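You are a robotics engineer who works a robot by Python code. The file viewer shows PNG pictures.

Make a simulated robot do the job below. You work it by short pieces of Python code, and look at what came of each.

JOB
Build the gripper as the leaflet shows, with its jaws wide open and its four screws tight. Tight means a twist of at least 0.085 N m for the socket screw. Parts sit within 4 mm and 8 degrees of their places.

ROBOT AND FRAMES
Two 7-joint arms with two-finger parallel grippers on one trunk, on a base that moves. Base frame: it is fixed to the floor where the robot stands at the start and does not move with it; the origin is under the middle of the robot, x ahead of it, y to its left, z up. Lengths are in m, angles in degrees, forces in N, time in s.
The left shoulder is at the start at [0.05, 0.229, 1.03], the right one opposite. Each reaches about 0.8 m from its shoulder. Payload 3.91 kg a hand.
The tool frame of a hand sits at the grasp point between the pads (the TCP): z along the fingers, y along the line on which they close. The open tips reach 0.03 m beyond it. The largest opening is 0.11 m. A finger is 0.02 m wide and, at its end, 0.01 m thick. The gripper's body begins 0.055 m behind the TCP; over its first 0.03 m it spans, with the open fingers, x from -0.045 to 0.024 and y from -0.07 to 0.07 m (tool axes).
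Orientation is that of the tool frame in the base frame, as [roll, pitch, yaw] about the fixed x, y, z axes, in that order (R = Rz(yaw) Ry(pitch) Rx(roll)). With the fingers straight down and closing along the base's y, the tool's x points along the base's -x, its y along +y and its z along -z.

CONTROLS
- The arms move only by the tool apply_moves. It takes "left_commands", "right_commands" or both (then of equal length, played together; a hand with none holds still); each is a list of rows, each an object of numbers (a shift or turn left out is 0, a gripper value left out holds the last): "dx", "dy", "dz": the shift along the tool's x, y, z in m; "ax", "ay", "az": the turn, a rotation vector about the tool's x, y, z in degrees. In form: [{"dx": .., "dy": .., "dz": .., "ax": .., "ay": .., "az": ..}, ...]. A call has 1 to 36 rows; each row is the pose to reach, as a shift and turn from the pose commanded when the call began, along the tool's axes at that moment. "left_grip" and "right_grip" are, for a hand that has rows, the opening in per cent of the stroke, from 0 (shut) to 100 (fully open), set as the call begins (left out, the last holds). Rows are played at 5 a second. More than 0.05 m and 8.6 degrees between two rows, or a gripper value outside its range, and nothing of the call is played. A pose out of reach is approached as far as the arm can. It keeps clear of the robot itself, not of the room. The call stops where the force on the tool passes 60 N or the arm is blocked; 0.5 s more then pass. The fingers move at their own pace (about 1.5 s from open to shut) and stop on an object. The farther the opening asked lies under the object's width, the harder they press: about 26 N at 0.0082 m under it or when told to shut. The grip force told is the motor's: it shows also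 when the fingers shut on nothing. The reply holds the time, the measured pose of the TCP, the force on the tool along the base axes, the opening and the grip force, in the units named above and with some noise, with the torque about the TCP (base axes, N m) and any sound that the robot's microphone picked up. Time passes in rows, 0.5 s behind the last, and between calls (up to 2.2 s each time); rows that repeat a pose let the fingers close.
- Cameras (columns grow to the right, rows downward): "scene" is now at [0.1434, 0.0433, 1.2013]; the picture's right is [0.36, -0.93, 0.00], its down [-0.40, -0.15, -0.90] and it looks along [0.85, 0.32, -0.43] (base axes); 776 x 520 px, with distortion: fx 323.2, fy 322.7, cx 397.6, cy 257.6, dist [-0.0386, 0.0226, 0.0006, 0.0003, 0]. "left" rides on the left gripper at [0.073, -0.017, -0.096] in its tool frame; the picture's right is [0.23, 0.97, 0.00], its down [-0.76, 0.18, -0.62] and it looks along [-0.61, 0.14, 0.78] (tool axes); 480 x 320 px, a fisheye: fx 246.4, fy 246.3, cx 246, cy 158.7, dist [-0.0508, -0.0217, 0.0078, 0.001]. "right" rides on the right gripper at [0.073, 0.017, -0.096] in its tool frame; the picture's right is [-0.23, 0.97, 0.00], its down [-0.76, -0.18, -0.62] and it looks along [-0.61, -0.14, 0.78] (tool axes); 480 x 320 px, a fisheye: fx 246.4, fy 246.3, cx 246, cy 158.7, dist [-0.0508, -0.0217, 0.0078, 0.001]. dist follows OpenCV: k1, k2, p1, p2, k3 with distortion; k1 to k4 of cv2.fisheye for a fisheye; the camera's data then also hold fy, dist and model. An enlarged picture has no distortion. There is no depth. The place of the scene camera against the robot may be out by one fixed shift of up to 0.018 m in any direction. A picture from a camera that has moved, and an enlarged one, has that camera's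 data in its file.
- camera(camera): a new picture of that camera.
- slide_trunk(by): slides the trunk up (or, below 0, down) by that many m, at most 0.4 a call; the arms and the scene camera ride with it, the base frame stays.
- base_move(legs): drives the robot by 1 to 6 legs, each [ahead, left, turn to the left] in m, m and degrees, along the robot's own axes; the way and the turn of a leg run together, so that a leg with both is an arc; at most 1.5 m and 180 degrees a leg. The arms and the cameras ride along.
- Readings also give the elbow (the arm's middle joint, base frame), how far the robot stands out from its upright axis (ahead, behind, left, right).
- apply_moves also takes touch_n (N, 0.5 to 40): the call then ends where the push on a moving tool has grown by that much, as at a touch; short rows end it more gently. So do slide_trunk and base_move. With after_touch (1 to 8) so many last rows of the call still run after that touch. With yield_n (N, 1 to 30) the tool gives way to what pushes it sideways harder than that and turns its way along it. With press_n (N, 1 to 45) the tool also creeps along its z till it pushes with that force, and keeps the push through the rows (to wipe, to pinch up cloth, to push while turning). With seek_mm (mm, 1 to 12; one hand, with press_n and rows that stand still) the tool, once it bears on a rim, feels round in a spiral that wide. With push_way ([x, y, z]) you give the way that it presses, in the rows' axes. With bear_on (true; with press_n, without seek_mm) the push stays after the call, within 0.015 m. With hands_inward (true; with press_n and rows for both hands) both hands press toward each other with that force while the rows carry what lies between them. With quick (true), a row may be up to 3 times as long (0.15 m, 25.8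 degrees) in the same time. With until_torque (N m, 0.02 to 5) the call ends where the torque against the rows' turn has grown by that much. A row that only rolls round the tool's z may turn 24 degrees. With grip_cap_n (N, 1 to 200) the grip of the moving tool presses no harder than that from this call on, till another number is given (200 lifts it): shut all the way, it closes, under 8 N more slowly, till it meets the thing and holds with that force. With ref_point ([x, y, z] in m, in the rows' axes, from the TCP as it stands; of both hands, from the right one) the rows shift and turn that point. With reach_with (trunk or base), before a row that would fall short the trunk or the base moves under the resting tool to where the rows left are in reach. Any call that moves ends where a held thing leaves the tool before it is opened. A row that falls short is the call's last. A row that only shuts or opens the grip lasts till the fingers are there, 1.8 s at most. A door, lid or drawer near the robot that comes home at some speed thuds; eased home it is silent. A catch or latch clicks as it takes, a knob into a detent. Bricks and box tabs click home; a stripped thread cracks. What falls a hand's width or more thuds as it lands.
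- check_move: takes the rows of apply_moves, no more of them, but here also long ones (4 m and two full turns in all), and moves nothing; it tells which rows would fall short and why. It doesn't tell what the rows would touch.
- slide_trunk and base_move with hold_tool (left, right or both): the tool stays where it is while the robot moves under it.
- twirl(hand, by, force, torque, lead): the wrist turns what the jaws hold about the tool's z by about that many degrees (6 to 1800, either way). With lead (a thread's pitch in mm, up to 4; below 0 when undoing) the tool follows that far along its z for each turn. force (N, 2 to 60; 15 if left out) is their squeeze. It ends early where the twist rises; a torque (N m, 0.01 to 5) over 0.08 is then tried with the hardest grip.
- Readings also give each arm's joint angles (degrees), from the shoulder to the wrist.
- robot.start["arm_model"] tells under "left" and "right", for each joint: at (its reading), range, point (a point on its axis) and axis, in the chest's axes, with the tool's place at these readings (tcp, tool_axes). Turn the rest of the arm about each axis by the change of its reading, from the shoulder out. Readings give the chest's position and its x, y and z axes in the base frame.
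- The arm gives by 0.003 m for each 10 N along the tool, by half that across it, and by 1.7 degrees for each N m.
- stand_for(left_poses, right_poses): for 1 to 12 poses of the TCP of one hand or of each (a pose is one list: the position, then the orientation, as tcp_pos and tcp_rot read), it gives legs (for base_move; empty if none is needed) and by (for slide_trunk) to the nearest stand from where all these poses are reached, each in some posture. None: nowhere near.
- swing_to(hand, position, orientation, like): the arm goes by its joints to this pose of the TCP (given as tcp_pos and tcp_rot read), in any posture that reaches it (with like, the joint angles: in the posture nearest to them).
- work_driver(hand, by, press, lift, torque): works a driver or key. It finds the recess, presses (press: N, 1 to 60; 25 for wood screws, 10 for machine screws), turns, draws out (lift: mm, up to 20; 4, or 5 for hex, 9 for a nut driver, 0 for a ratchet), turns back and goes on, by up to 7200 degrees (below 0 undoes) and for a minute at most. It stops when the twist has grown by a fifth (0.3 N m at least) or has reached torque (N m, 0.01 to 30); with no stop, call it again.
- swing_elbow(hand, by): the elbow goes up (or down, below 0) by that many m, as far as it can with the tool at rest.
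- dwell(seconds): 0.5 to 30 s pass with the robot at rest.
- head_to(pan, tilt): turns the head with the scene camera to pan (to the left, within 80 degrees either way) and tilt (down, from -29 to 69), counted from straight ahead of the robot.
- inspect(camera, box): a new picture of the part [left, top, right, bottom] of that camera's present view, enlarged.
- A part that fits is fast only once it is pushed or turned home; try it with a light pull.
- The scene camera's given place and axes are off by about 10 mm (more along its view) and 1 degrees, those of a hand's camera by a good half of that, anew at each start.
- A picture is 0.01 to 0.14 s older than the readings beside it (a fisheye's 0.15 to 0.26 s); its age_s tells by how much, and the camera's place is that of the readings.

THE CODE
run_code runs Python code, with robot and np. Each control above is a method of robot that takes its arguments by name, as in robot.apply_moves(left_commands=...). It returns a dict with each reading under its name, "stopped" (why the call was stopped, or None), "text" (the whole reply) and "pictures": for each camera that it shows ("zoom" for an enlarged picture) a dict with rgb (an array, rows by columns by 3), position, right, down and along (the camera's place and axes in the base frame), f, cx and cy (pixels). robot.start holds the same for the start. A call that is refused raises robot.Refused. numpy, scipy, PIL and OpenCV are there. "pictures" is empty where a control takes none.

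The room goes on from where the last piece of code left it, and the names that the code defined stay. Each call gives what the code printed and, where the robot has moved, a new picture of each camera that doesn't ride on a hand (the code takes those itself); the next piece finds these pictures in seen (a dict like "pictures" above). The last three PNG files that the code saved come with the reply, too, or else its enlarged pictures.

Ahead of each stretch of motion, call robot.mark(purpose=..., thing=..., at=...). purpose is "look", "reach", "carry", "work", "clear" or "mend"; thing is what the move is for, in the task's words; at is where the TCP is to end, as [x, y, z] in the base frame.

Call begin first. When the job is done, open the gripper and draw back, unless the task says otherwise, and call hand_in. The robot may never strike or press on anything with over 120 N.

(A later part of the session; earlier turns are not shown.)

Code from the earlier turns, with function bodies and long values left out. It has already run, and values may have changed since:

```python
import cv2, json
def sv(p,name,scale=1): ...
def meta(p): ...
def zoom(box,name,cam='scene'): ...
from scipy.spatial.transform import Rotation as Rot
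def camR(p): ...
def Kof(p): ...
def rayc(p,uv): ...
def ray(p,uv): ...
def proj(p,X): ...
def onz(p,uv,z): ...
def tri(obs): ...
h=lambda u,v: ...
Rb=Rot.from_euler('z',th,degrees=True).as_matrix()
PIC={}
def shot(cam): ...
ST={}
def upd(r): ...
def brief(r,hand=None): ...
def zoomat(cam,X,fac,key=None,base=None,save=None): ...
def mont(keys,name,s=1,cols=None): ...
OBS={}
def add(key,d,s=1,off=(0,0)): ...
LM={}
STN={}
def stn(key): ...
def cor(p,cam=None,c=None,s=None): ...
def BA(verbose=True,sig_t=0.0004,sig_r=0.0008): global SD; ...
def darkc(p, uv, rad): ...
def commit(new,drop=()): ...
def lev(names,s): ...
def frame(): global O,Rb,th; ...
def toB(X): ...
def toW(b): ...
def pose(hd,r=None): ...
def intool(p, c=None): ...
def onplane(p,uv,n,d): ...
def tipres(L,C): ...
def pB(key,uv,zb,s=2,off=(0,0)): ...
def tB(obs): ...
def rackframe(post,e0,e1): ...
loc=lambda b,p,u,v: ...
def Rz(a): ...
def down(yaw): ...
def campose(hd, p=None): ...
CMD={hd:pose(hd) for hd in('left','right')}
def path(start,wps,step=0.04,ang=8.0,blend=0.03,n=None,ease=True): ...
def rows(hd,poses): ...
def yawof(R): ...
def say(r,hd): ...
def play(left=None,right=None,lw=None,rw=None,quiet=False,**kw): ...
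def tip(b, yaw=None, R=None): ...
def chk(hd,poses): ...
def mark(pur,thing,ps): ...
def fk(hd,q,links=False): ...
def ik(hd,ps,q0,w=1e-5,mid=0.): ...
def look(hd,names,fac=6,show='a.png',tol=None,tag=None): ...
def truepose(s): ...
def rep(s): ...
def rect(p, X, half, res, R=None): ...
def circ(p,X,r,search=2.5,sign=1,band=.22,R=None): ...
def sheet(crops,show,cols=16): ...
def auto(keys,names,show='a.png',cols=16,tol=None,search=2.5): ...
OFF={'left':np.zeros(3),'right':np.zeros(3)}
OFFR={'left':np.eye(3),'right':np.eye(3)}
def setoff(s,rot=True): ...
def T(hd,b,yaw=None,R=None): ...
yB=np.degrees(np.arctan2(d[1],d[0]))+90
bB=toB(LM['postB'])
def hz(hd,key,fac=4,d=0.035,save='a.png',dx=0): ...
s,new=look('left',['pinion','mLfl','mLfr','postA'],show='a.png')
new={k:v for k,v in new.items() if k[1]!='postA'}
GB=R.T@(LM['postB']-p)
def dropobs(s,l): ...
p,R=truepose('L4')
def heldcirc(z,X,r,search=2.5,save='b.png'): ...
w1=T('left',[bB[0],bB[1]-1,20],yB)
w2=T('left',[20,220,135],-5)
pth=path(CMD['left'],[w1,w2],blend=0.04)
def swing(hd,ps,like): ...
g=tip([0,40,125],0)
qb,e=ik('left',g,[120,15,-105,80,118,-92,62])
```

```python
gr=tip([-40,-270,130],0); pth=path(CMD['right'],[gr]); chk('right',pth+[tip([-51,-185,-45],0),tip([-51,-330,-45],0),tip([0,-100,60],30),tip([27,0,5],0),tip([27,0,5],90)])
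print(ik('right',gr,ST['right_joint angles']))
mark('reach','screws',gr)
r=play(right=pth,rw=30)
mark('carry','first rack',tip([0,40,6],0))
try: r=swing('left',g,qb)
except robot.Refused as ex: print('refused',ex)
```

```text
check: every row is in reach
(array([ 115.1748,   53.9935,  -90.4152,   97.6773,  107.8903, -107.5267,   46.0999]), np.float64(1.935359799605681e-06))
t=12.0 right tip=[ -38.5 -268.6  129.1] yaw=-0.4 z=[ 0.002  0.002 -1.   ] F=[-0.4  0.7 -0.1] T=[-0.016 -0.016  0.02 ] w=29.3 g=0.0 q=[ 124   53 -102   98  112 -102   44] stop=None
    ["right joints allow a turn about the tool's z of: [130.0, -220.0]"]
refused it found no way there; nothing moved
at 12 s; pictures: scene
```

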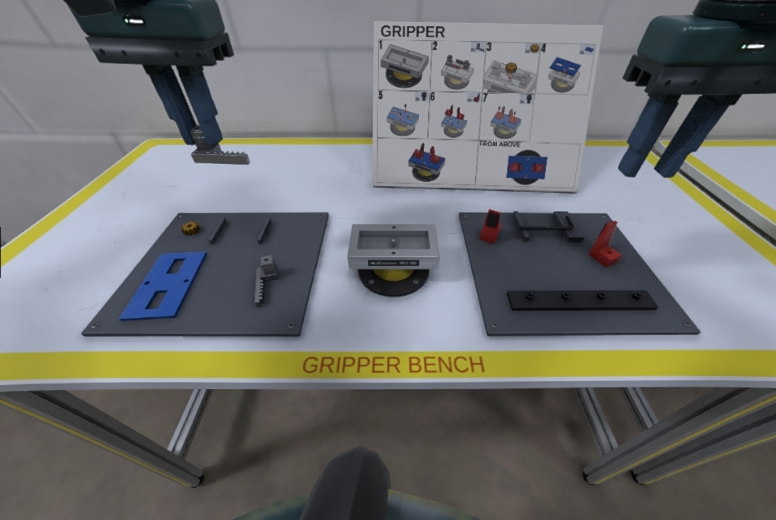

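```python
def swingq(hd,qa,qb):
    tr=[fk(hd,qa+(qb-qa)*t) for t in np.linspace(0,1,21)]; P=np.array([p for p,R in tr]); a,b=P[0],P[-1]; u=b-a
    t=np.clip((P-a)@u/max(u@u,1e-9),0,1); dev=np.linalg.norm(P-a-t[:,None]*u,axis=1).max()
    return dev,min(a[2],b[2])-P[:,2].min(),max(np.degrees(np.arccos(min(1,-R[2,2]))) for p,R in tr),P
qa=np.array(ST['left_joint angles']); print(qa)
out=[]
for b in ([0,40,125],[0,40,60],[0,150,60],[0,220,60],[-50,300,60],[-50,400,100],[-100,450,100],[0,300,135]):
    for like in ([120,15,-105,80,118,-92,62],[100,15,-75,80,100,-100,62],[140,5,-130,80,140,-80,62],[90,30,-60,80,80,-110,62]):
        qq,e=ik('left',tip(b,0),like)
        if e<1e-3: dv,sk,tl,P=swingq('left',qa,qq); print(b,qq.round(),'dev %.2f sink %.2f tilt %.0f'%(dv,sk,tl))
for b in ([-60,400,135],[-100,480,135],[-60,520,135],[-100,480,60]):
    q1_,e1=ik('left',tip(b,0),qa); q2_,e2=ik('left',tip(b,0),[q1_[0]+180,180-q1_[1],q1_[2]-180,*q1_[3:]])
    print(b,q1_.round(),q2_.round(),round(e1,4),round(e2,4),np.round(swingq('left',q1_,q2_)[:3],2))
```

```text
[-46.5 146.2  56.8  82.5 125.5 -90.3  33.4]
[0, 40, 125] [ 121.   14. -103.   77.  120.  -93.   61.] dev 0.33 sink 0.11 tilt 50
[0, 40, 125] [ 104.   14.  -78.   77.  101. -108.   66.] dev 0.34 sink 0.12 tilt 42
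[0, 40, 125] [ 135.    8. -126.   77.  141.  -80.   50.] dev 0.31 sink 0.10 tilt 61
[0, 40, 125] [  98.   12.  -68.   77.   92. -115.   67.] dev 0.35 sink 0.13 tilt 39
[0, 40, 60] [ 116.   16. -106.   83.  116.  -85.   63.] dev 0.33 sink 0.07 tilt 47
[0, 40, 60] [  98.   17.  -81.   83.   96. -102.   68.] dev 0.34 sink 0.09 tilt 38
[0, 40, 60] [ 131.    8. -129.   83.  137.  -71.   53.] dev 0.31 sink 0.06 tilt 59
[0, 40, 60] [  87.   13.  -65.   83.   84. -113.   68.] dev 0.35 sink 0.11 tilt 33
[0, 150, 60] [ 118.   33. -108.   93.  113.  -87.   56.] dev 0.33 sink 0.06 tilt 38
[0, 150, 60] [  97.   34.  -79.   93.   97. -104.   60.] dev 0.33 sink 0.07 tilt 29
[0, 150, 60] [ 135.   23. -135.   93.  132.  -71.   46.] dev 0.31 sink 0.06 tilt 50
[0, 150, 60] [  85.   31.  -63.   93.   87. -115.   61.] dev 0.34 sink 0.08 tilt 25
[0, 220, 60] [ 119.   43. -110.   95.  111.  -89.   49.] dev 0.33 sink 0.06 tilt 33
[0, 220, 60] [  96.   44.  -79.   95.   96. -105.   53.] dev 0.33 sink 0.06 tilt 24
[0, 220, 60] [ 138.   32. -139.   95.  129.  -72.   39.] dev 0.32 sink 0.06 tilt 45
[0, 220, 60] [  84.   41.  -61.   95.   88. -115.   53.] dev 0.34 sink 0.06 tilt 21
[-50, 300, 60] [ 123.   60. -111.  106.  108.  -93.   44.] dev 0.25 sink 0.04 tilt 24
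[-50, 300, 60] [  96.   61.  -77.  106.   98. -107.   47.] dev 0.24 sink 0.03 tilt 16
[-50, 300, 60] [ 149.   48. -147.  106.  123.  -75.   36.] dev 0.24 sink 0.05 tilt 37
[-50, 300, 60] [  81.   58.  -58.  106.   93. -115.   48.] dev 0.24 sink 0.03 tilt 13
[-50, 400, 100] [ 127.   68. -109.   96.  105. -104.   28.] dev 0.19 sink 0.05 tilt 20
[-50, 400, 100] [ 100.   69.  -75.   96.   97. -114.   30.] dev 0.18 sink 0.04 tilt 13
[-50, 400, 100] [ 153.   59. -147.   96.  118.  -90.   22.] dev 0.18 sink 0.08 tilt 31
[-50, 400, 100] [  97.   68.  -71.   96.   96. -115.   30.] dev 0.18 sink 0.03 tilt 13
[-100, 450, 100] [ 128.   80. -104.  101.  101. -111.   22.] dev 0.15 sink 0.03 tilt 14
[-100, 450, 100] [ 104.   80.  -78.  101.   98. -115.   23.] dev 0.14 sink 0.02 tilt 12
[-100, 450, 100] [ 160.   75. -144.  101.  107. -103.   20.] dev 0.16 sink 0.06 tilt 22
[-100, 450, 100] [ 104.   80.  -78.  101.   98. -115.   23.] dev 0.14 sink 0.02 tilt 12
[0, 300, 135] [ 126.   50. -108.   87.  112. -101.   36.] dev 0.28 sink 0.09 tilt 31
[0, 300, 135] [ 104.   50.  -76.   87.   99. -115.   40.] dev 0.28 sink 0.08 tilt 24
[0, 300, 135] [ 145.   40. -140.   87.  129.  -86.   28.] dev 0.26 sink 0.11 tilt 42
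[0, 300, 135] [ 104.   50.  -76.   87.   99. -115.   40.] dev 0.28 sink 0.08 tilt 24
[-60, 400, 135] [ -34.  116.   51.   95.  113. -102.   25.] [ 146.   64. -129.   95.  113. -102.   25.] 0.0 0.0 [ 0.13  0.08 22.79]
[-100, 480, 135] [ -31.  103.   56.   93.  103. -112.   15.] [ 149.   77. -124.   93.  103. -112.   15.] 0.0 0.0 [ 0.07  0.05 11.63]
[-60, 520, 135] [ -33.  111.   48.   78.  105. -106.    4.] [ 147.   69. -132.   78.  105. -106.    4.] 0.0 0.0 [ 0.13  0.1  18.33]
[-100, 480, 60] [ -39.   96.   55.  100.   98. -105.   16.] [ 141.   84. -125.  100.   98. -105.   16.] 0.0 0.0 [0.03 0.02 5.48]
at 12 s; pictures: none, as the robot has not moved
```

```python
g=tip([-85,430,110],0); qb,e=ik('left',g,[115,76,-92,100,100,-110,24]); print(qb.round(),e,np.round(swingq('left',qa,qb)[:3],2))
mark('carry','first rack',tip([0,40,6],0))
r=swing('left',g,qb)
OFF['left']=np.zeros(3); OFFR['left']=np.eye(3)
pth=path(CMD['left'],[T('left',[1,45,75],0),T('left',[1,38.5,30],0)],blend=0.06); chk('left',pth)
```

```text
[ 116.   76.  -91.  100.  101. -113.   26.] 1.1089002219671468e-07 [ 0.16  0.04 13.75]
Traceback (most recent call last):
  File "code28", line 3, in <module>
    r=swing('left',g,qb)
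  File "code25", line 7, in swing
    r=upd(robot.swing_to(hand=hd,position=[float(v) for v in ps[0]],orientation=[float(v) for v in Rot.from_matrix(ps[1]).as_euler('xyz',degrees=True)],like=[float(v) for v in like]))
          ~~~~~~~~~~~~~~^^^^^^^^^^^^^^^^^^^^^^^^^^^^^^^^^^^^^^^^^^^^^^^^^^^^^^^^^^^^^^^^^^^^^^^^^^^^^^^^^^^^^^^^^^^^^^^^^^^^^^^^^^^^^^^^^^^^^^^^^^^^^^^^^^^^^^^^^^^^^^^^^^^^^^^^^^^^^^
Refused: it found no way there; nothing moved
at 12 s; pictures: scene
```

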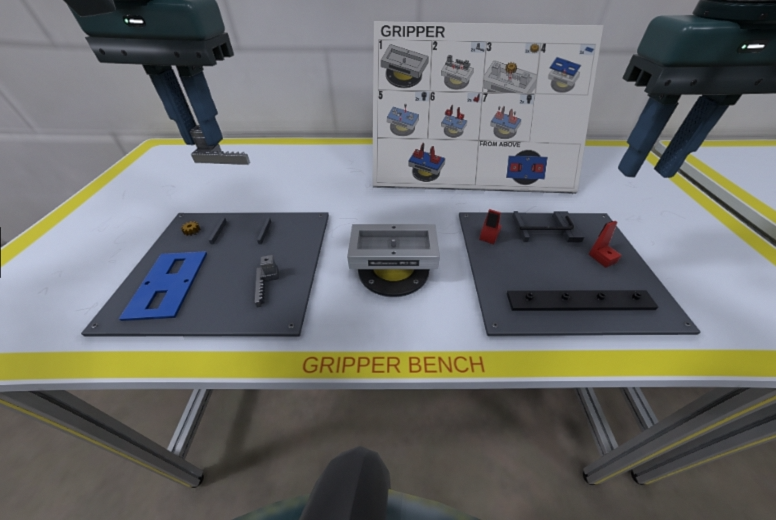

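```python
done=False
for b in ([-100,450,70],[-120,470,70],[-140,490,70],[-150,520,70]):
    for like in ([112,80,-92,104,98,-106,24],[100,80,-80,104,98,-110,24],[130,80,-112,104,98,-104,24]):
        g=tip(b,0); qb,e=ik('left',g,like); m=np.round(swingq('left',qa,qb)[:3],2)
        try: r=swing('left',g,qb); done=True
        except robot.Refused as ex: print(b,qb.round(),m,'refused',ex)
        if done: print('ok',b,m); break
    if done: break
OFF['left']=np.zeros(3); OFFR['left']=np.eye(3)
if done:
    pth=path(CMD['left'],[T('left',[1,55,70],0),T('left',[1,38.5,30],0)],blend=0.06); chk('left',pth)
```

```text
[-100, 450, 70] [ 112.   83.  -92.  104.   98. -109.   23.] [ 0.16  0.02 12.43] refused it found no way there; nothing moved
[-100, 450, 70] [ 101.   82.  -79.  104.   97. -110.   23.] [ 0.15  0.01 12.02] refused it found no way there; nothing moved
[-100, 450, 70] [ 130.   82. -112.  104.  100. -106.   22.] [ 0.17  0.03 13.24] refused it found no way there; nothing moved
t=17.9 left tip=[-119.4  470.6   68.5] yaw=0.0 z=[ 0.002  0.002 -1.   ] F=[-0.5  0.5 -1.1] T=[ 0.013 -0.025  0.   ] w=15.6 g=26.0 q=[  74   86  -51  105   95 -113   20] stop=None
ok [-120, 470, 70] [ 0.15  0.01 13.51]
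check: every row is in reach
at 18 s; pictures: scene
```

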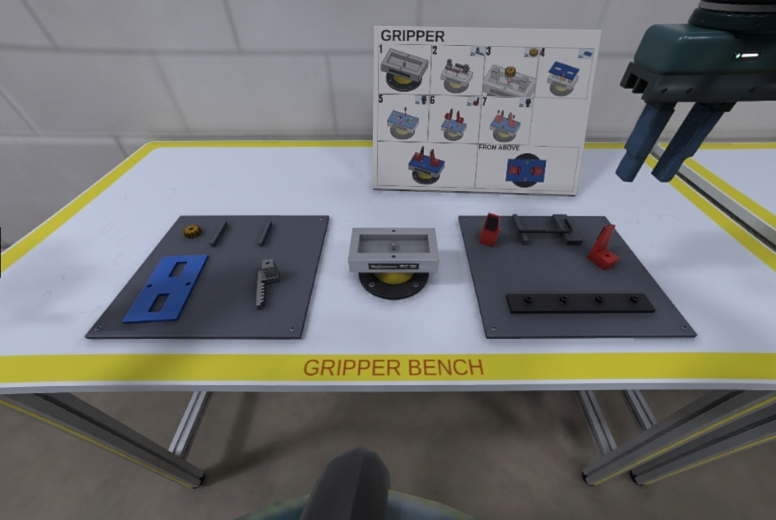

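```python
r=play(left=pth)
s,new=look('left',['hN','hF','fL','fR','postA','mLnr','mRnl','mRfl','mLfr'],show='b.png')
z=hz('left','G2',2.2,0.055)
sv(zoomat('scene',toW([0,10,10]),6),'c.png')
```

```text
t=21.1 left tip=[ 1.9 39.1 31.2] yaw=0.0 z=[ 0.003  0.002 -1.   ] F=[ 0.3 -0.2 -2.2] T=[ 0.003 -0.022  0.01 ] w=15.6 g=25.9 q=[ 97  17 -85  85  96 -98  69] stop=None
    ["left joints allow a turn about the tool's z of: [240.0, -100.0]"]
at 21 s; pictures: scene, b.png, a.png, c.png
```

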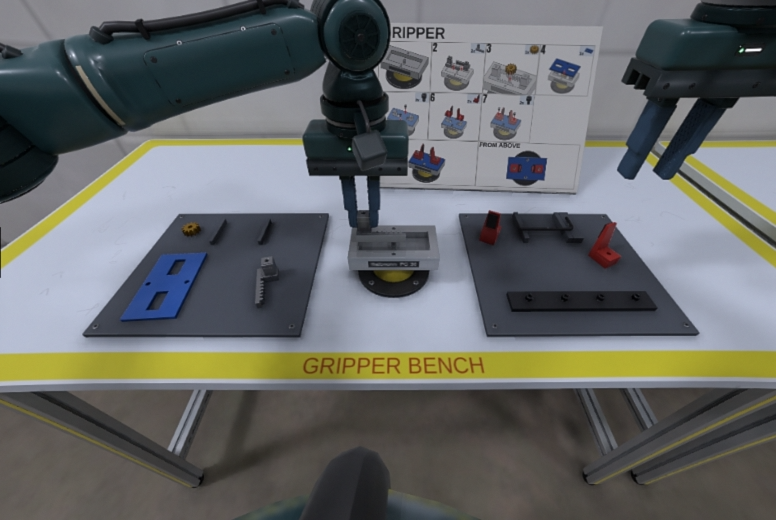

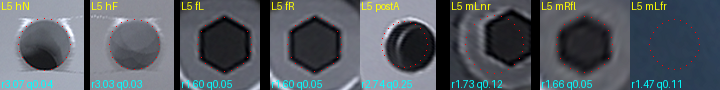

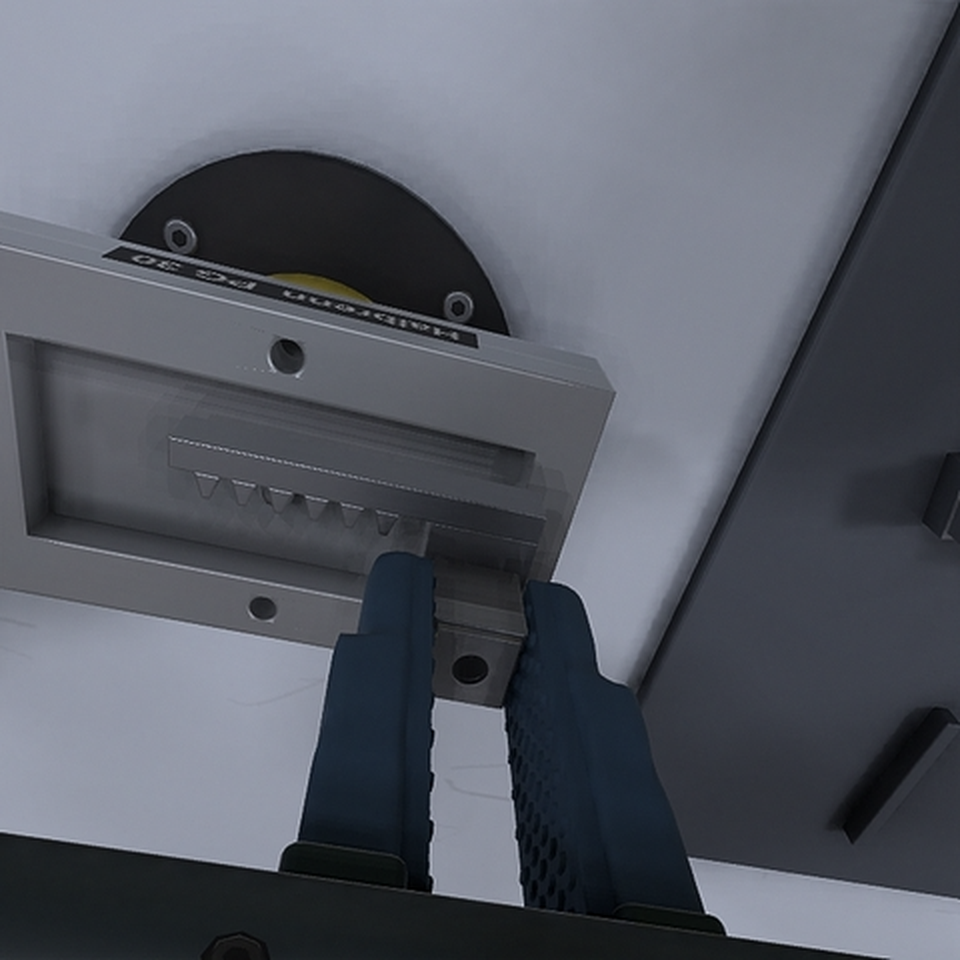

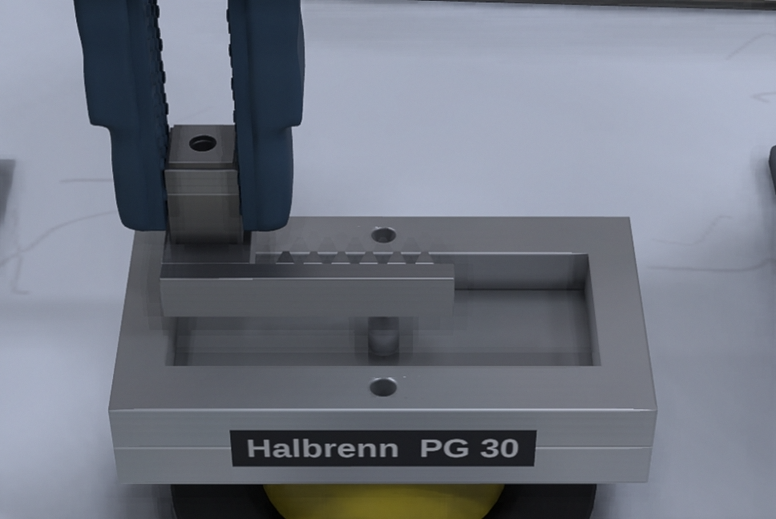

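```python
def keep(new,names): commit({k:v for k,v in new.items() if k[1] in names})
def zk(s): return [k for k in PIC if stn(k)==s and not k.endswith('_full')]
keep(new,['hN','hF','fL','fR','mRfl'])
PIC[s+'_z']=PIC['G2_z']; add(s+'_z',dict(pNR=(6,333),pFR=(27,535),pNL=(535,452),bNL=(615,392)),2)
BA(sig_t=.0012,sig_r=.002,verbose=False)
new=auto(zk(s),['postA','mLnr'],show='b.png'); commit(new); BA(sig_t=.0012,sig_r=.002); frame(); rep(s)
for q in STN: print(q,np.degrees(STN[q][:3]).round(3),(STN[q][3:]*1000).round(2))
Ssc=zoomat('scene',toW([0,10,10]),6,'S9_z'); add('S9_z',dict(hF=(383,235),hN=(383,386),pNR=(600,365),pNL=(166,365),pFR=(589,253),bFR=(630,217),bNL=(108,410),bNR=(657,410)))
BA(sig_t=.0012,sig_r=.002,verbose=False); frame(); print(STN['S9'])
print('post',tB([(s+'_z',(469,669),2),('S9_z',(202,143),1)]))
print('bar end',tB([(s+'_z',(169,436),2),('S9_z',(454,278),1)]),'bar back',tB([(s+'_z',(546,518),2),('S9_z',(161,278),1)]))
```

```text
rms px 0.46 n=125 bad: []
scene rot deg [ 0.7   0.37 -0.19] t mm [ 2.2  2.1 -3.4  2.1 -6.9 -3.5] sd [0.1  0.12 0.1 ] [4.5 4.1 3.7 3.2 4.5 4.6]
left rot deg [-0.3   0.05  0.43] t mm [-4.4 -0.2 -1.7] sd [0.1  0.09 0.08] [0.3 0.4 1. ]
right rot deg [0.18 0.28 0.03] t mm [-4.5 -6.2  4.8] sd [0.12 0.11 0.09] [0.4 0.4 1. ]
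L5 tip true [ 0.95 40.8  31.38] yaw 0.03 z [ 0.0008  0.0035 -1.    ] | cam [ 0.81 38.89 29.91] | read [ 2.06 39.64 31.65] | cmd [ 1.18 39.08 30.45]
L0 [ 0.014 -0.051  0.005] [ 0.26 -0.85  0.35]
L1 [ 0.001 -0.042 -0.024] [ 0.09 -0.42 -0.22]
R0 [-0.034 -0.038  0.048] [-0.58  0.29 -0.81]
R1 [ 0.031  0.069 -0.064] [ 0.27 -1.18  0.19]
S0 [-0.004  0.    -0.001] [-0.23  0.03 -0.6 ]
S1 [-0.    -0.02  -0.003] [ 0.32 -0.08  0.52]
L3 [0.03  0.021 0.034] [ 0.24  0.57 -0.79]
L4 [ 0.003 -0.005 -0.001] [ 0.06 -0.65  0.29]
L5 [-0.003  0.039 -0.003] [-0.38  1.87  1.51]
[ 0.0006 -0.0006  0.0007  0.0002  0.      0.0004]
post (array([ 2.5, 40.4, 46.3]), [0.3, 0.3])
bar end (array([-17.3, -15.5,  23.7]), [0.3, 0.3]) bar back (array([-17.7,  49.9,  24.3]), [0.6, 0.6])
at 21 s; pictures: b.png
```

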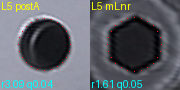

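```python
def rel(hd,d,dyaw=0,frm=None):
    p,R=frm or CMD[hd]; return p+Rb@np.array(d,float)/1000,Rz(dyaw)@R
r=play(left=[rel('left',[-1.3,-1.6,-6]),rel('left',[-1.3,-1.6,-12]),rel('left',[-1.3,-1.6,-17]),rel('left',[-1.3,-1.6,-21]),rel('left',[-1.3,-1.6,-23.5])],touch_n=4)
z=hz('left','G3',2.6,0.045)
sv(zoomat('scene',toW([0,10,10]),6,'S10_z'),'c.png')
```

```text
t=22.7 left tip=[-0.1 37.6  7. ] yaw=0.1 z=[ 0.002  0.002 -1.   ] F=[ 0.7 -0.2 -0.8] T=[-0.044 -0.006 -0.01 ] w=15.6 g=25.7 q=[ 94  17 -86  86  94 -96  69] stop=None
    ["left joints allow a turn about the tool's z of: [240.0, -100.0]"]
at 23 s; pictures: scene, a.png, c.png
```

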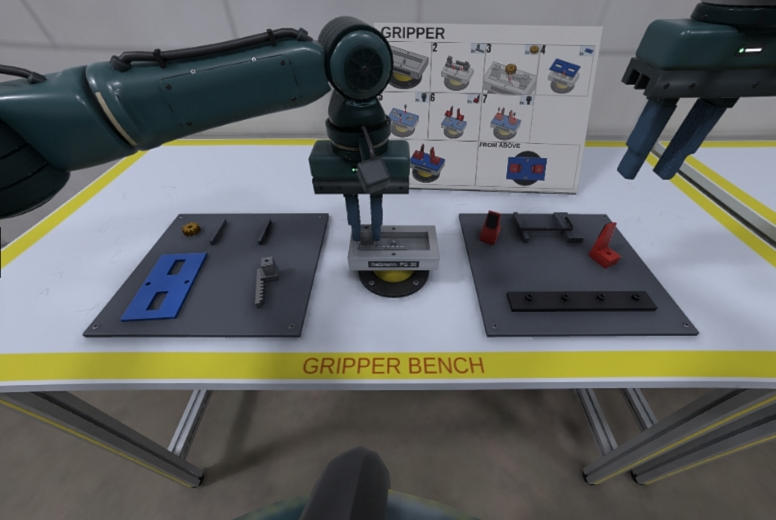

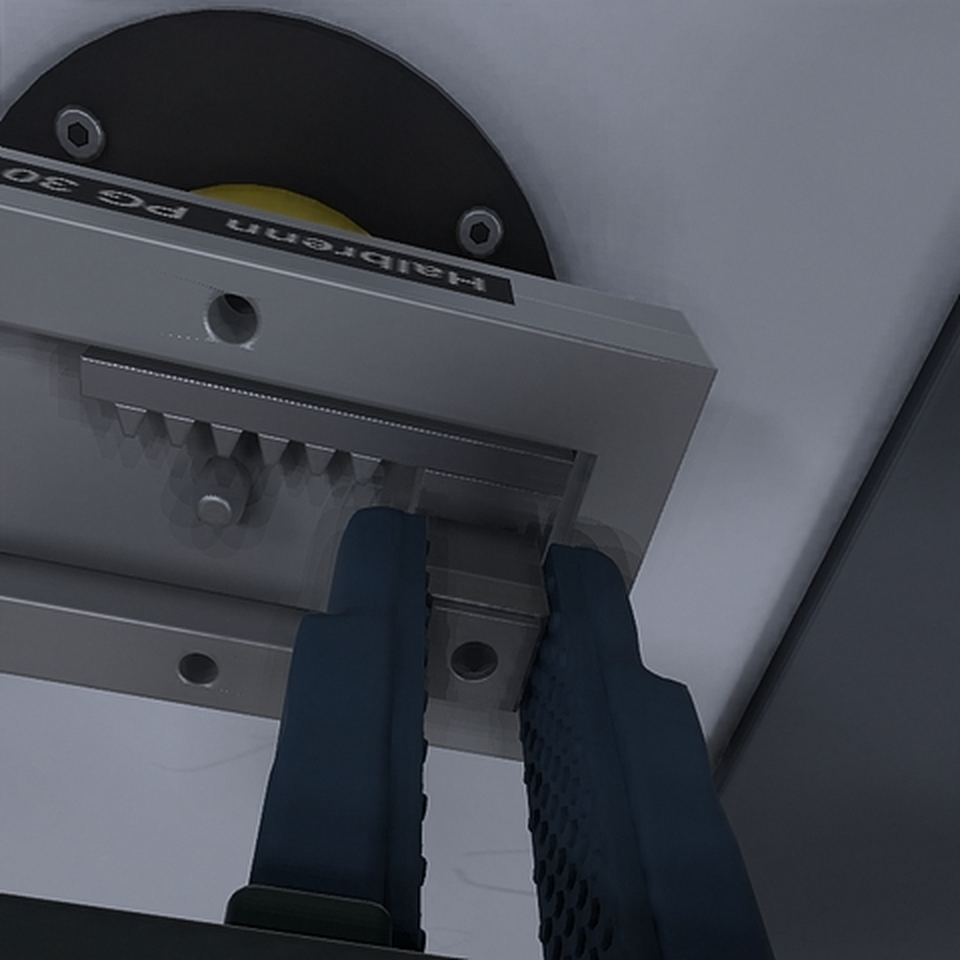

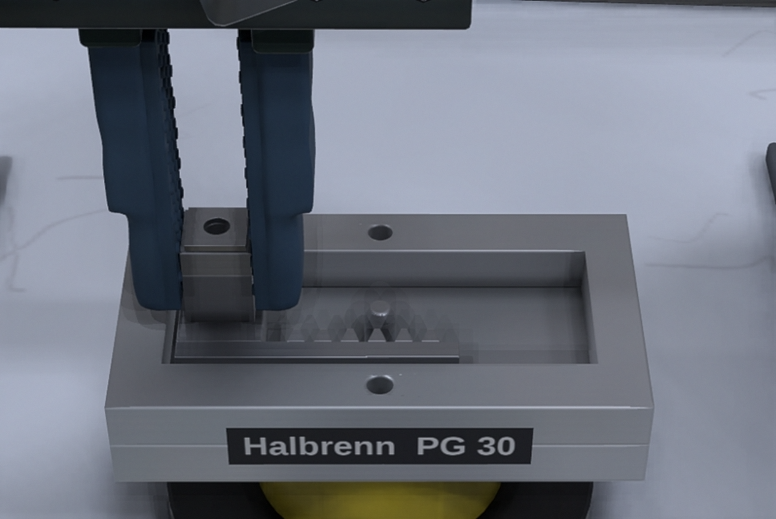

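```python
g=rel('left',[-1.1,2.2,-0.7])
r=play(left=[rel('left',[-.6,1.2,-0.2]),g,g,g])
z=hz('left','G4',3.5,0.04)
sv(zoomat('scene',toW([0,10,10]),6,'S11_z'),'c.png',2)
```

```text
t=23.6 left tip=[-0.7 39.6  6.7] yaw=0.1 z=[ 0.002  0.002 -1.   ] F=[-1.2  0.4 -1.1] T=[0.016 0.016 0.04 ] w=15.6 g=25.4 q=[ 94  18 -86  86  94 -96  69] stop=None
    ["left joints allow a turn about the tool's z of: [240.0, -100.0]"]
at 24 s; pictures: scene, a.png, c.png
```

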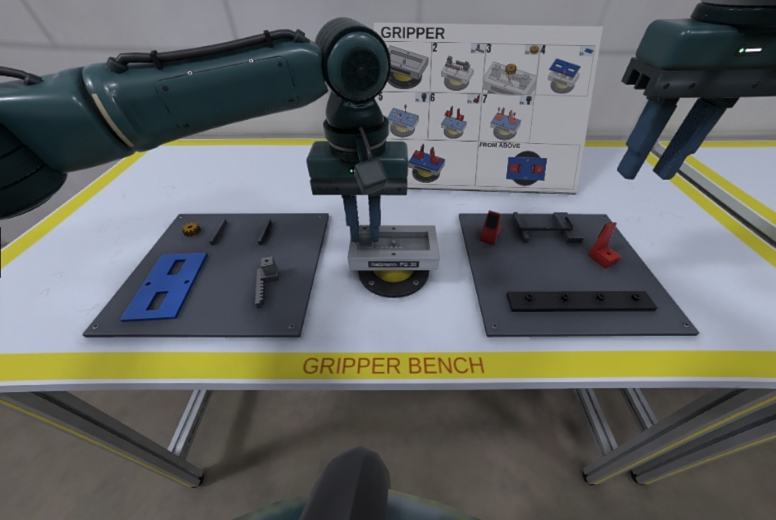

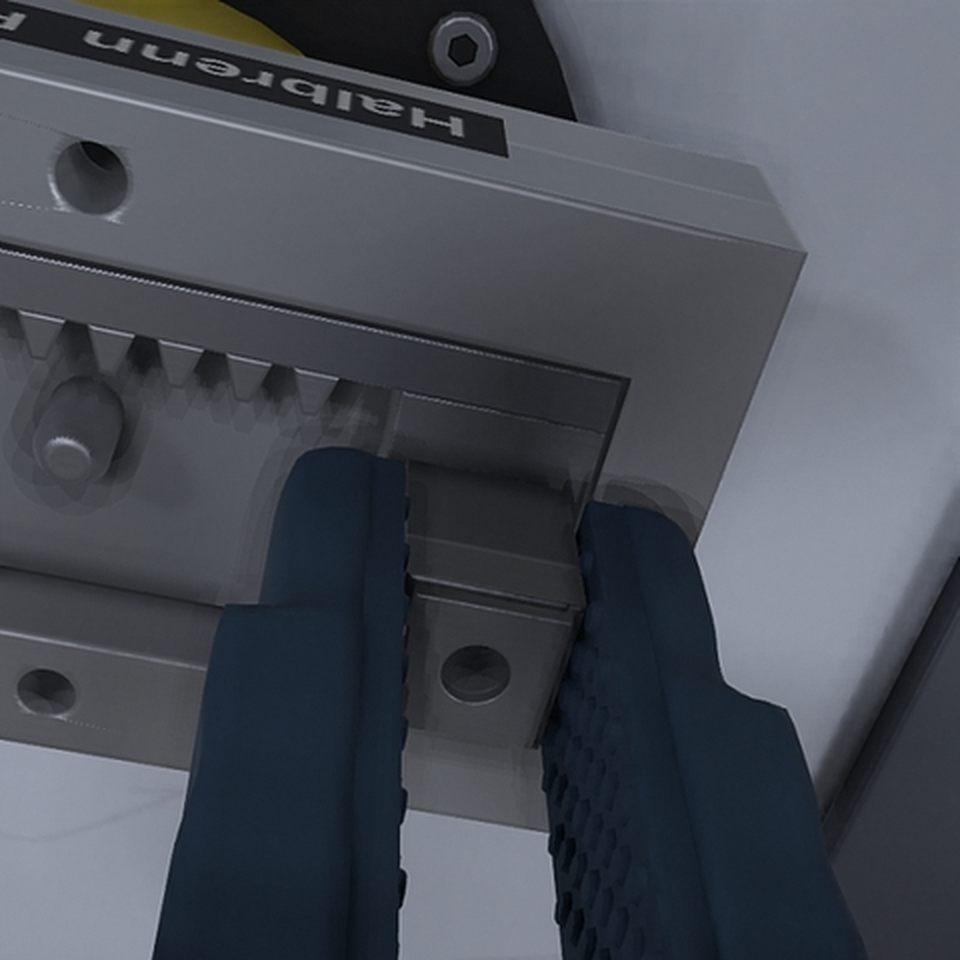

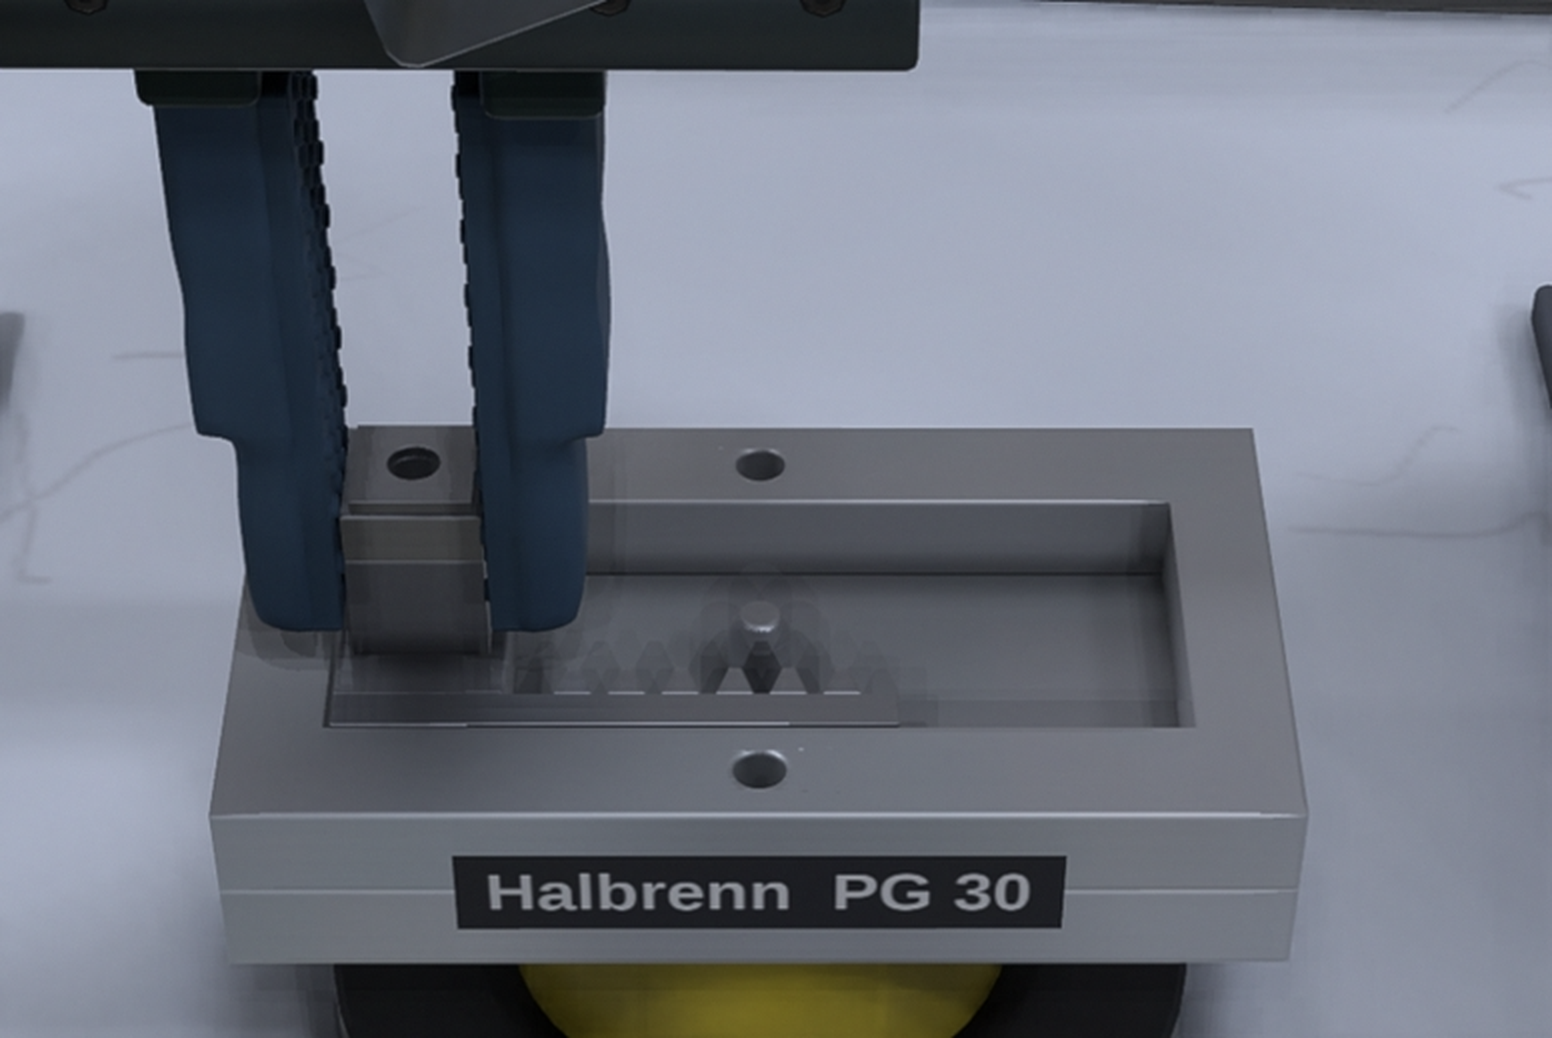

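```python
setoff('L5')
mark('clear','first rack',rel('left',[0,0,35]))
r=play(left=[rel('left',[-.1,.1,-.2])],lw=34,quiet=True)
bA=toB(LM['postA']); yA=14.6
mark('reach','second rack',tip([bA[0],bA[1],-36],yA))
r=play(left=path(CMD['left'],[rel('left',[0,0,42]),T('left',[bA[0],bA[1]-10,42],yA),T('left',[bA[0],bA[1],-4],yA)],blend=.02))
s,new=look('left',['postA','mLnr','mLnl','fL','fR','hN','hF','pinion','mLfl','mLfr'],show='b.png')
z=hz('left','G5',2.4,0.05)
sv(zoomat('scene',toW([0,10,10]),6,'S12_z'),'c.png')
```

```text
t=26.0 left tip=[-18.2 177.4  -4. ] yaw=14.6 z=[ 0.002 -0.007 -1.   ] F=[ 0.2 -0.4  0.5] T=[-0.019  0.006  0.03 ] w=33.7 g=0.0 q=[ 92  42 -85 102  93 -96  75] stop=None
    ["left joints allow a turn about the tool's z of: [240.0, -90.0]"]
at 26 s; pictures: scene, b.png, a.png, c.png
```

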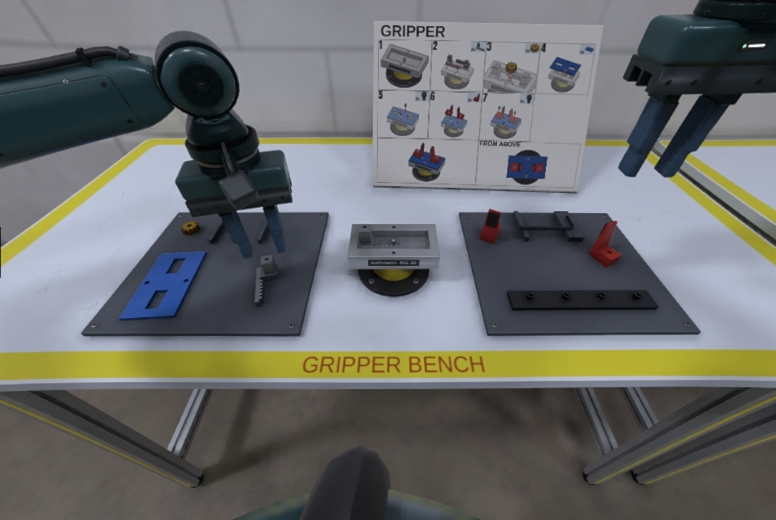

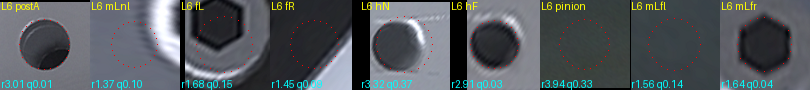

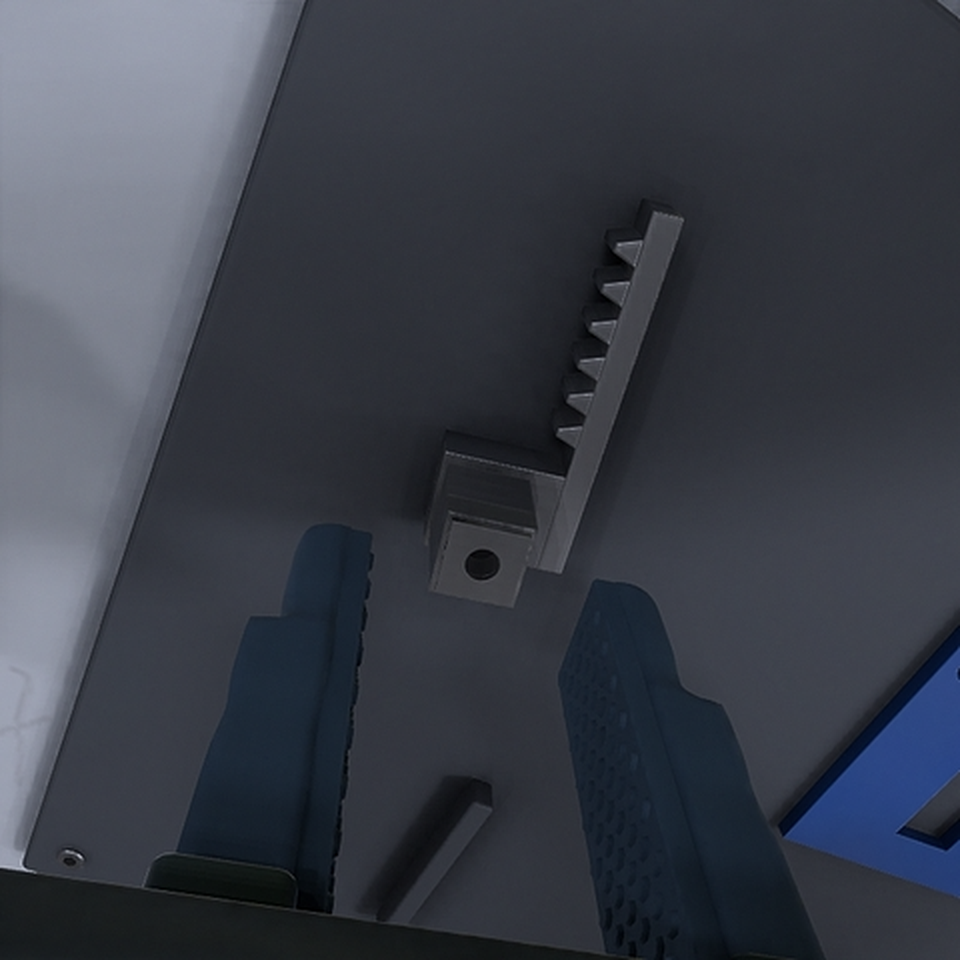

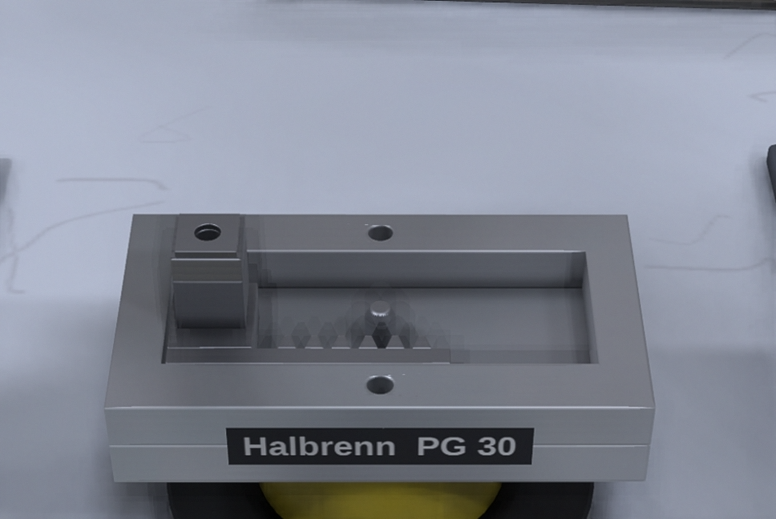

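```python
old=PIC[s+'_postA']; so=s
s,new=look('left',['postA','mLnr','mLnl','fL','fR','hN','hF','mLfr'],show=None)
n2=PIC[s+'_postA']; print(meta(old),meta(n2),sep='\n'); print(cv2.phaseCorrelate(old['rgb'].mean(2),n2['rgb'].mean(2)))
new=auto(zk(s),['postA','mLnr','mLnl','fL','fR','hN','hF','mLfr'],search=6,show='b.png')
for (k,l),c in new.items(): print(l,(toB(onz(cor(k),c,LM[l][2]))-toB(LM[l])).round(1))
```

```text
{'position': [0.5478, 0.4062, 0.9815], 'right': [-0.7185, 0.6956, -0.005], 'down': [0.543, 0.5654, 0.6208], 'along': [0.4346, 0.4433, -0.7839], 'f': 1369.6, 'cx': 179.1, 'cy': 522.3, 'age_s': 0.161, 'cam': 'left'}
{'position': [0.5478, 0.4062, 0.9815], 'right': [-0.7185, 0.6956, -0.005], 'down': [0.543, 0.5654, 0.6208], 'along': [0.4346, 0.4433, -0.7839], 'f': 1369.6, 'cx': 179.1, 'cy': 522.3, 'age_s': 0.161, 'cam': 'left'}
((-0.005399597153797231, -0.0008714040620816377), 0.9192419197299742)
postA [1.8 0.5 0. ]
mLnl [ 3.2 -2.2  0. ]
fL [2.2 2.8 0. ]
fR [2.2 3.8 0. ]
hN [1.7 3.8 0. ]
hF [0.6 3.7 0. ]
mLfr [-0.3  1.3  0. ]
at 26 s; pictures: b.png
```

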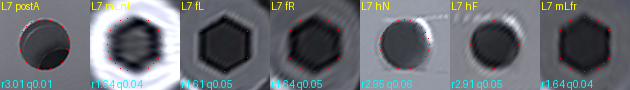

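```python
commit(new); BA(sig_t=.0015,sig_r=.004); frame(); rep(s)
for q in STN: print(q,np.degrees(Rb.T@STN[q][:3]).round(3),(Rb.T@STN[q][3:]*1000).round(2))
print(toB(LM['postA']))
z=cor(PIC['G5_z'],s=STN[s]); f=lambda uv:toB(onz(z,(np.array(uv)+.5)/2-.5,O[2]-.0427)); d=f((684,217))-f((561,573)); print(np.degrees(np.arctan2(d[1],d[0]))+180)
```

```text
rms px 0.46 n=140 bad: []
scene rot deg [ 0.73  0.31 -0.18] t mm [ 2.   1.8 -3.2  1.9 -7.2 -3.7] sd [0.15 0.17 0.15] [4.6 4.2 3.9 3.4 4.6 4.6]
left rot deg [-0.32  0.04  0.43] t mm [-4.4 -0.3 -1.9] sd [0.12 0.12 0.1 ] [0.4 0.4 1.1]
right rot deg [0.15 0.27 0.03] t mm [-4.5 -6.3  4.9] sd [0.17 0.17 0.11] [0.5 0.5 1. ]
L7 tip true [-19.72 177.5   -3.13] yaw 14.56 z [ 0.0012 -0.005  -1.    ] | cam [-17.53 178.29  -5.03] | read [-18.93 177.26  -3.43] | cmd [-20.47 177.88  -4.38]
L0 [ 0.028 -0.065  0.017] [ 0.1  -0.79  0.07]
L1 [ 0.014 -0.082 -0.014] [ 0.1  0.  -0.5]
R0 [-0.024 -0.037  0.044] [-0.62  0.39 -1.02]
R1 [ 0.077  0.069 -0.071] [ 0.26 -1.18  0.2 ]
S0 [-0.03   0.017 -0.049] [-0.37  0.14 -0.87]
S1 [-0.045 -0.003 -0.04 ] [0.28 0.05 0.34]
L3 [0.096 0.016 0.037] [ 1.27  0.84 -1.28]
L4 [ 0.002 -0.006 -0.001] [-0.15 -0.64  0.29]
L5 [0.05  0.015 0.003] [0.87 1.99 0.94]
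S9 [ 0.051 -0.088  0.067] [ 0.18 -0.3   0.38]
L7 [ 0.002 -0.01   0.014] [-2.2  -0.81  1.88]
[-19.9799 180.042  -20.0394]
14.507842678518983
at 26 s; pictures: none, as the robot has not moved
```

```python
setoff(s,rot=False); OFFR['left']=np.eye(3); OFF['left'][2]=0.0007
bA=toB(LM['postA']); g=T('left',[bA[0],bA[1],-36],14.5)
r=play(left=path(CMD['left'],[T('left',[bA[0],bA[1],-16],14.5),g],step=.02))
r=play(left=[g],lw=0)
mark('carry','second rack',tip([0,-40,6],-90))
g=T('left',[-1.5,-38,28],-90)
pth=path(CMD['left'],[rel('left',[0,0,70]),T('left',[-10,120,60],-20),T('left',[-1.5,-38,60],-90),g],blend=.03); chk('left',pth)
r=play(left=pth+[g])
s,new=look('left',['hN','hF','mLnr','mRnl','mRfl','mLfr','fL'],show='b.png')
z=hz('left',s,2.2,0.055)
sv(zoomat('scene',toW([0,-10,10]),6,'S13_z'),'c.png')
```

```text
t=27.1 left tip=[-19.6 180.8 -37.1] yaw=14.6 z=[ 0.    -0.007 -1.   ] F=[-0.8  0.6 -0.5] T=[-0.016 -0.016  0.02 ] w=33.7 g=0.0 q=[ 91  43 -88 103  91 -92  75] stop=None
    ["left joints allow a turn about the tool's z of: [240.0, -90.0]"]
t=27.9 left tip=[-19.5 181.1 -37.1] yaw=14.7 z=[ 0.003  0.001 -1.   ] F=[ 0.5 -0.3 -0.1] T=[ 0.    -0.032  0.   ] w=15.9 g=26.1 q=[ 91  43 -88 103  91 -92  75] stop=None
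    ["left joints allow a turn about the tool's z of: [240.0, -90.0]"]
check: every row is in reach
t=32.0 left tip=[ -1.6 -37.8  27.8] yaw=-90.1 z=[-0.  0. -1.] F=[ 0.  -0.9 -1.1] T=[-0.019  0.006  0.02 ] w=15.9 g=26.3 q=[ 96   4 -83  74  93 -99 -19] stop=None
    ["left joints allow a turn about the tool's z of: [150.0, -190.0]"]
at 32 s; pictures: scene, b.png, a.png, c.png
```

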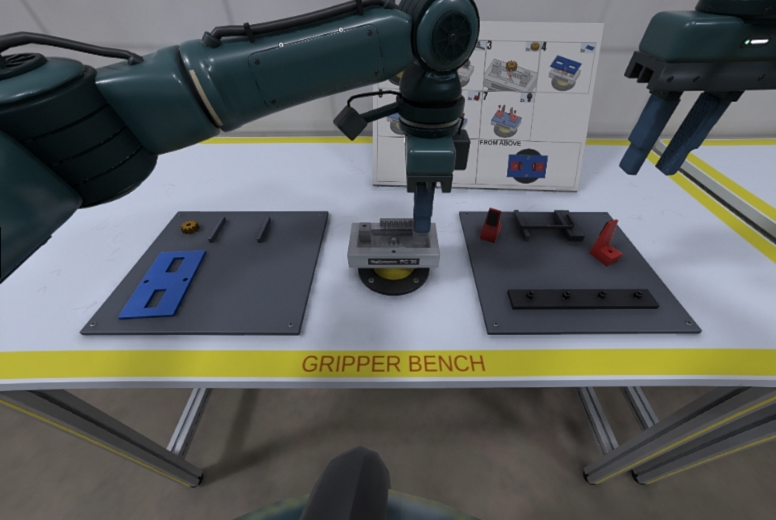

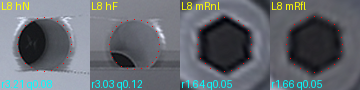

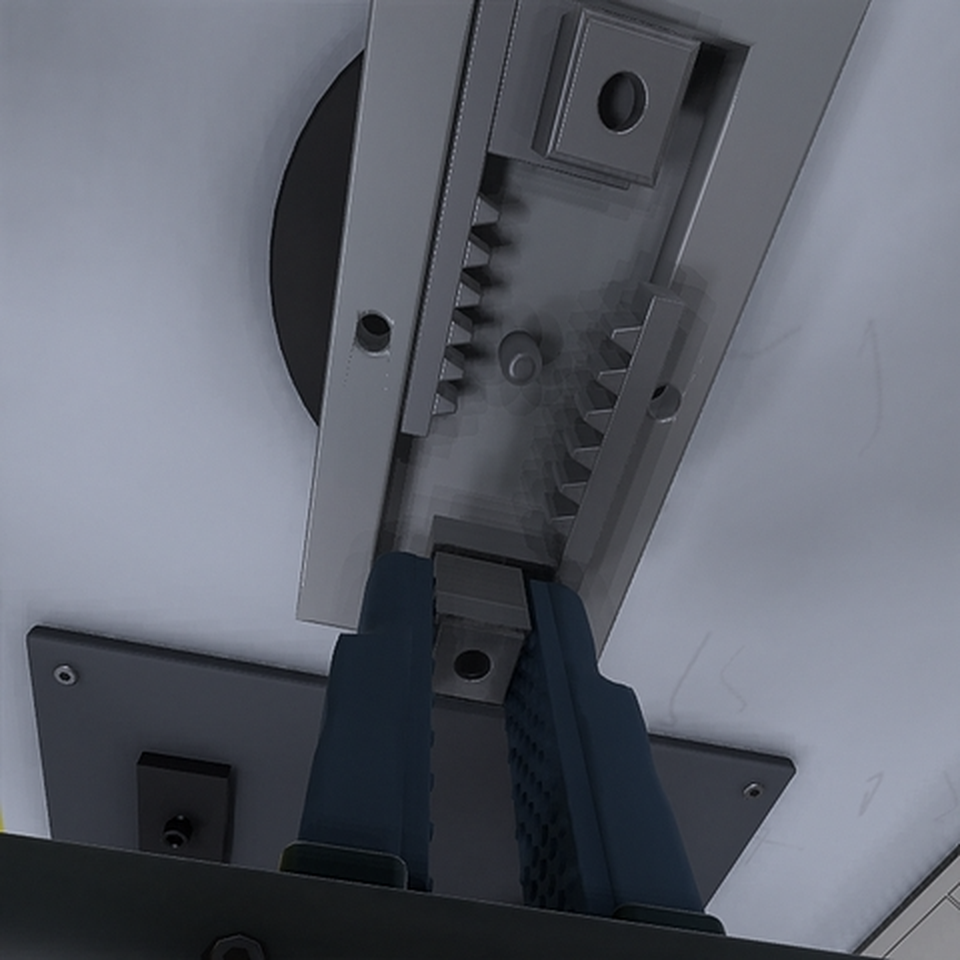

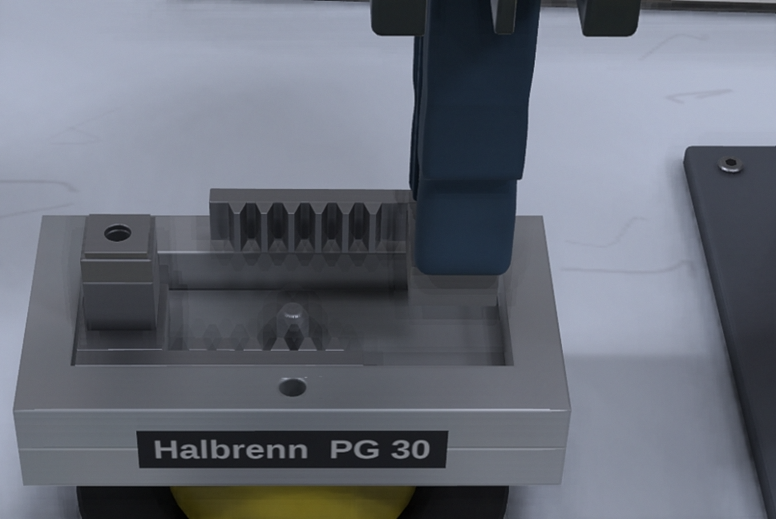

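```python
keep(new,['hN','mRnl','mRfl'])
add(s+'_z',dict(pFL=(749,46),bNR=(297,619)),2)
add('S13_z',dict(hN=(292,387),pNR=(513,366),pNL=(71,365),bFL=(43,215),bFR=(542,215),bNL=(14,410),bNR=(570,410),mRfl=(730,162)))
BA(sig_t=.0015,sig_r=.003); frame(); rep(s)
print('bar end out',tB([(s+'_z',(682,301),2),('S13_z',(210,189),1)]),'in',tB([(s+'_z',(654,294),2),('S13_z',(209,202),1)]))
print('post1',tB([(s+'_z',(623,101),2),('S13_z',(117,233),1)]))
zt_=tB([(s+'_z',(682,301),2),('S13_z',(210,189),1)])[0][2]
print('post2',pB(s+'_z',(472,664),zt_+22.6), 'bar',pB(s+'_z',(682,301),zt_),pB(s+'_z',(654,294),zt_),pB(s+'_z',(561,566),zt_))
```

```text
rms px 0.46 n=153 bad: []
scene rot deg [ 0.72  0.34 -0.2 ] t mm [ 2.   1.9 -3.8  2.3 -7.1 -3.4] sd [0.11 0.13 0.11] [4.5 4.1 3.8 3.3 4.5 4.6]
left rot deg [-0.31  0.01  0.43] t mm [-4.3 -0.3 -2. ] sd [0.09 0.1  0.09] [0.3 0.4 1. ]
right rot deg [0.15 0.27 0.03] t mm [-4.5 -6.3  4.7] sd [0.14 0.14 0.1 ] [0.4 0.4 1. ]
L8 tip true [ -1.69 -37.26  26.73] yaw -90.27 z [-0.0011 -0.0018 -1.    ] | cam [ -1.17 -38.28  27.05] | read [ -1.56 -37.62  27.63] | cmd [ -2.21 -37.4   27.16]
bar end out (array([17.6, 19.4, 21.2]), [0.1, 0.1]) in (array([13.2, 19.4, 20.8]), [0.0, 0.0])
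post1 (array([ 0.5, 39.8, 21.7]), [0.0, 0.0])
post2 [ -1.87  -36.202  43.8  ] bar [17.5463 19.4702 21.2   ] [13.0996 19.4405 21.2   ] [ 13.2398 -26.3947  21.2   ]
at 32 s; pictures: none, as the robot has not moved
```

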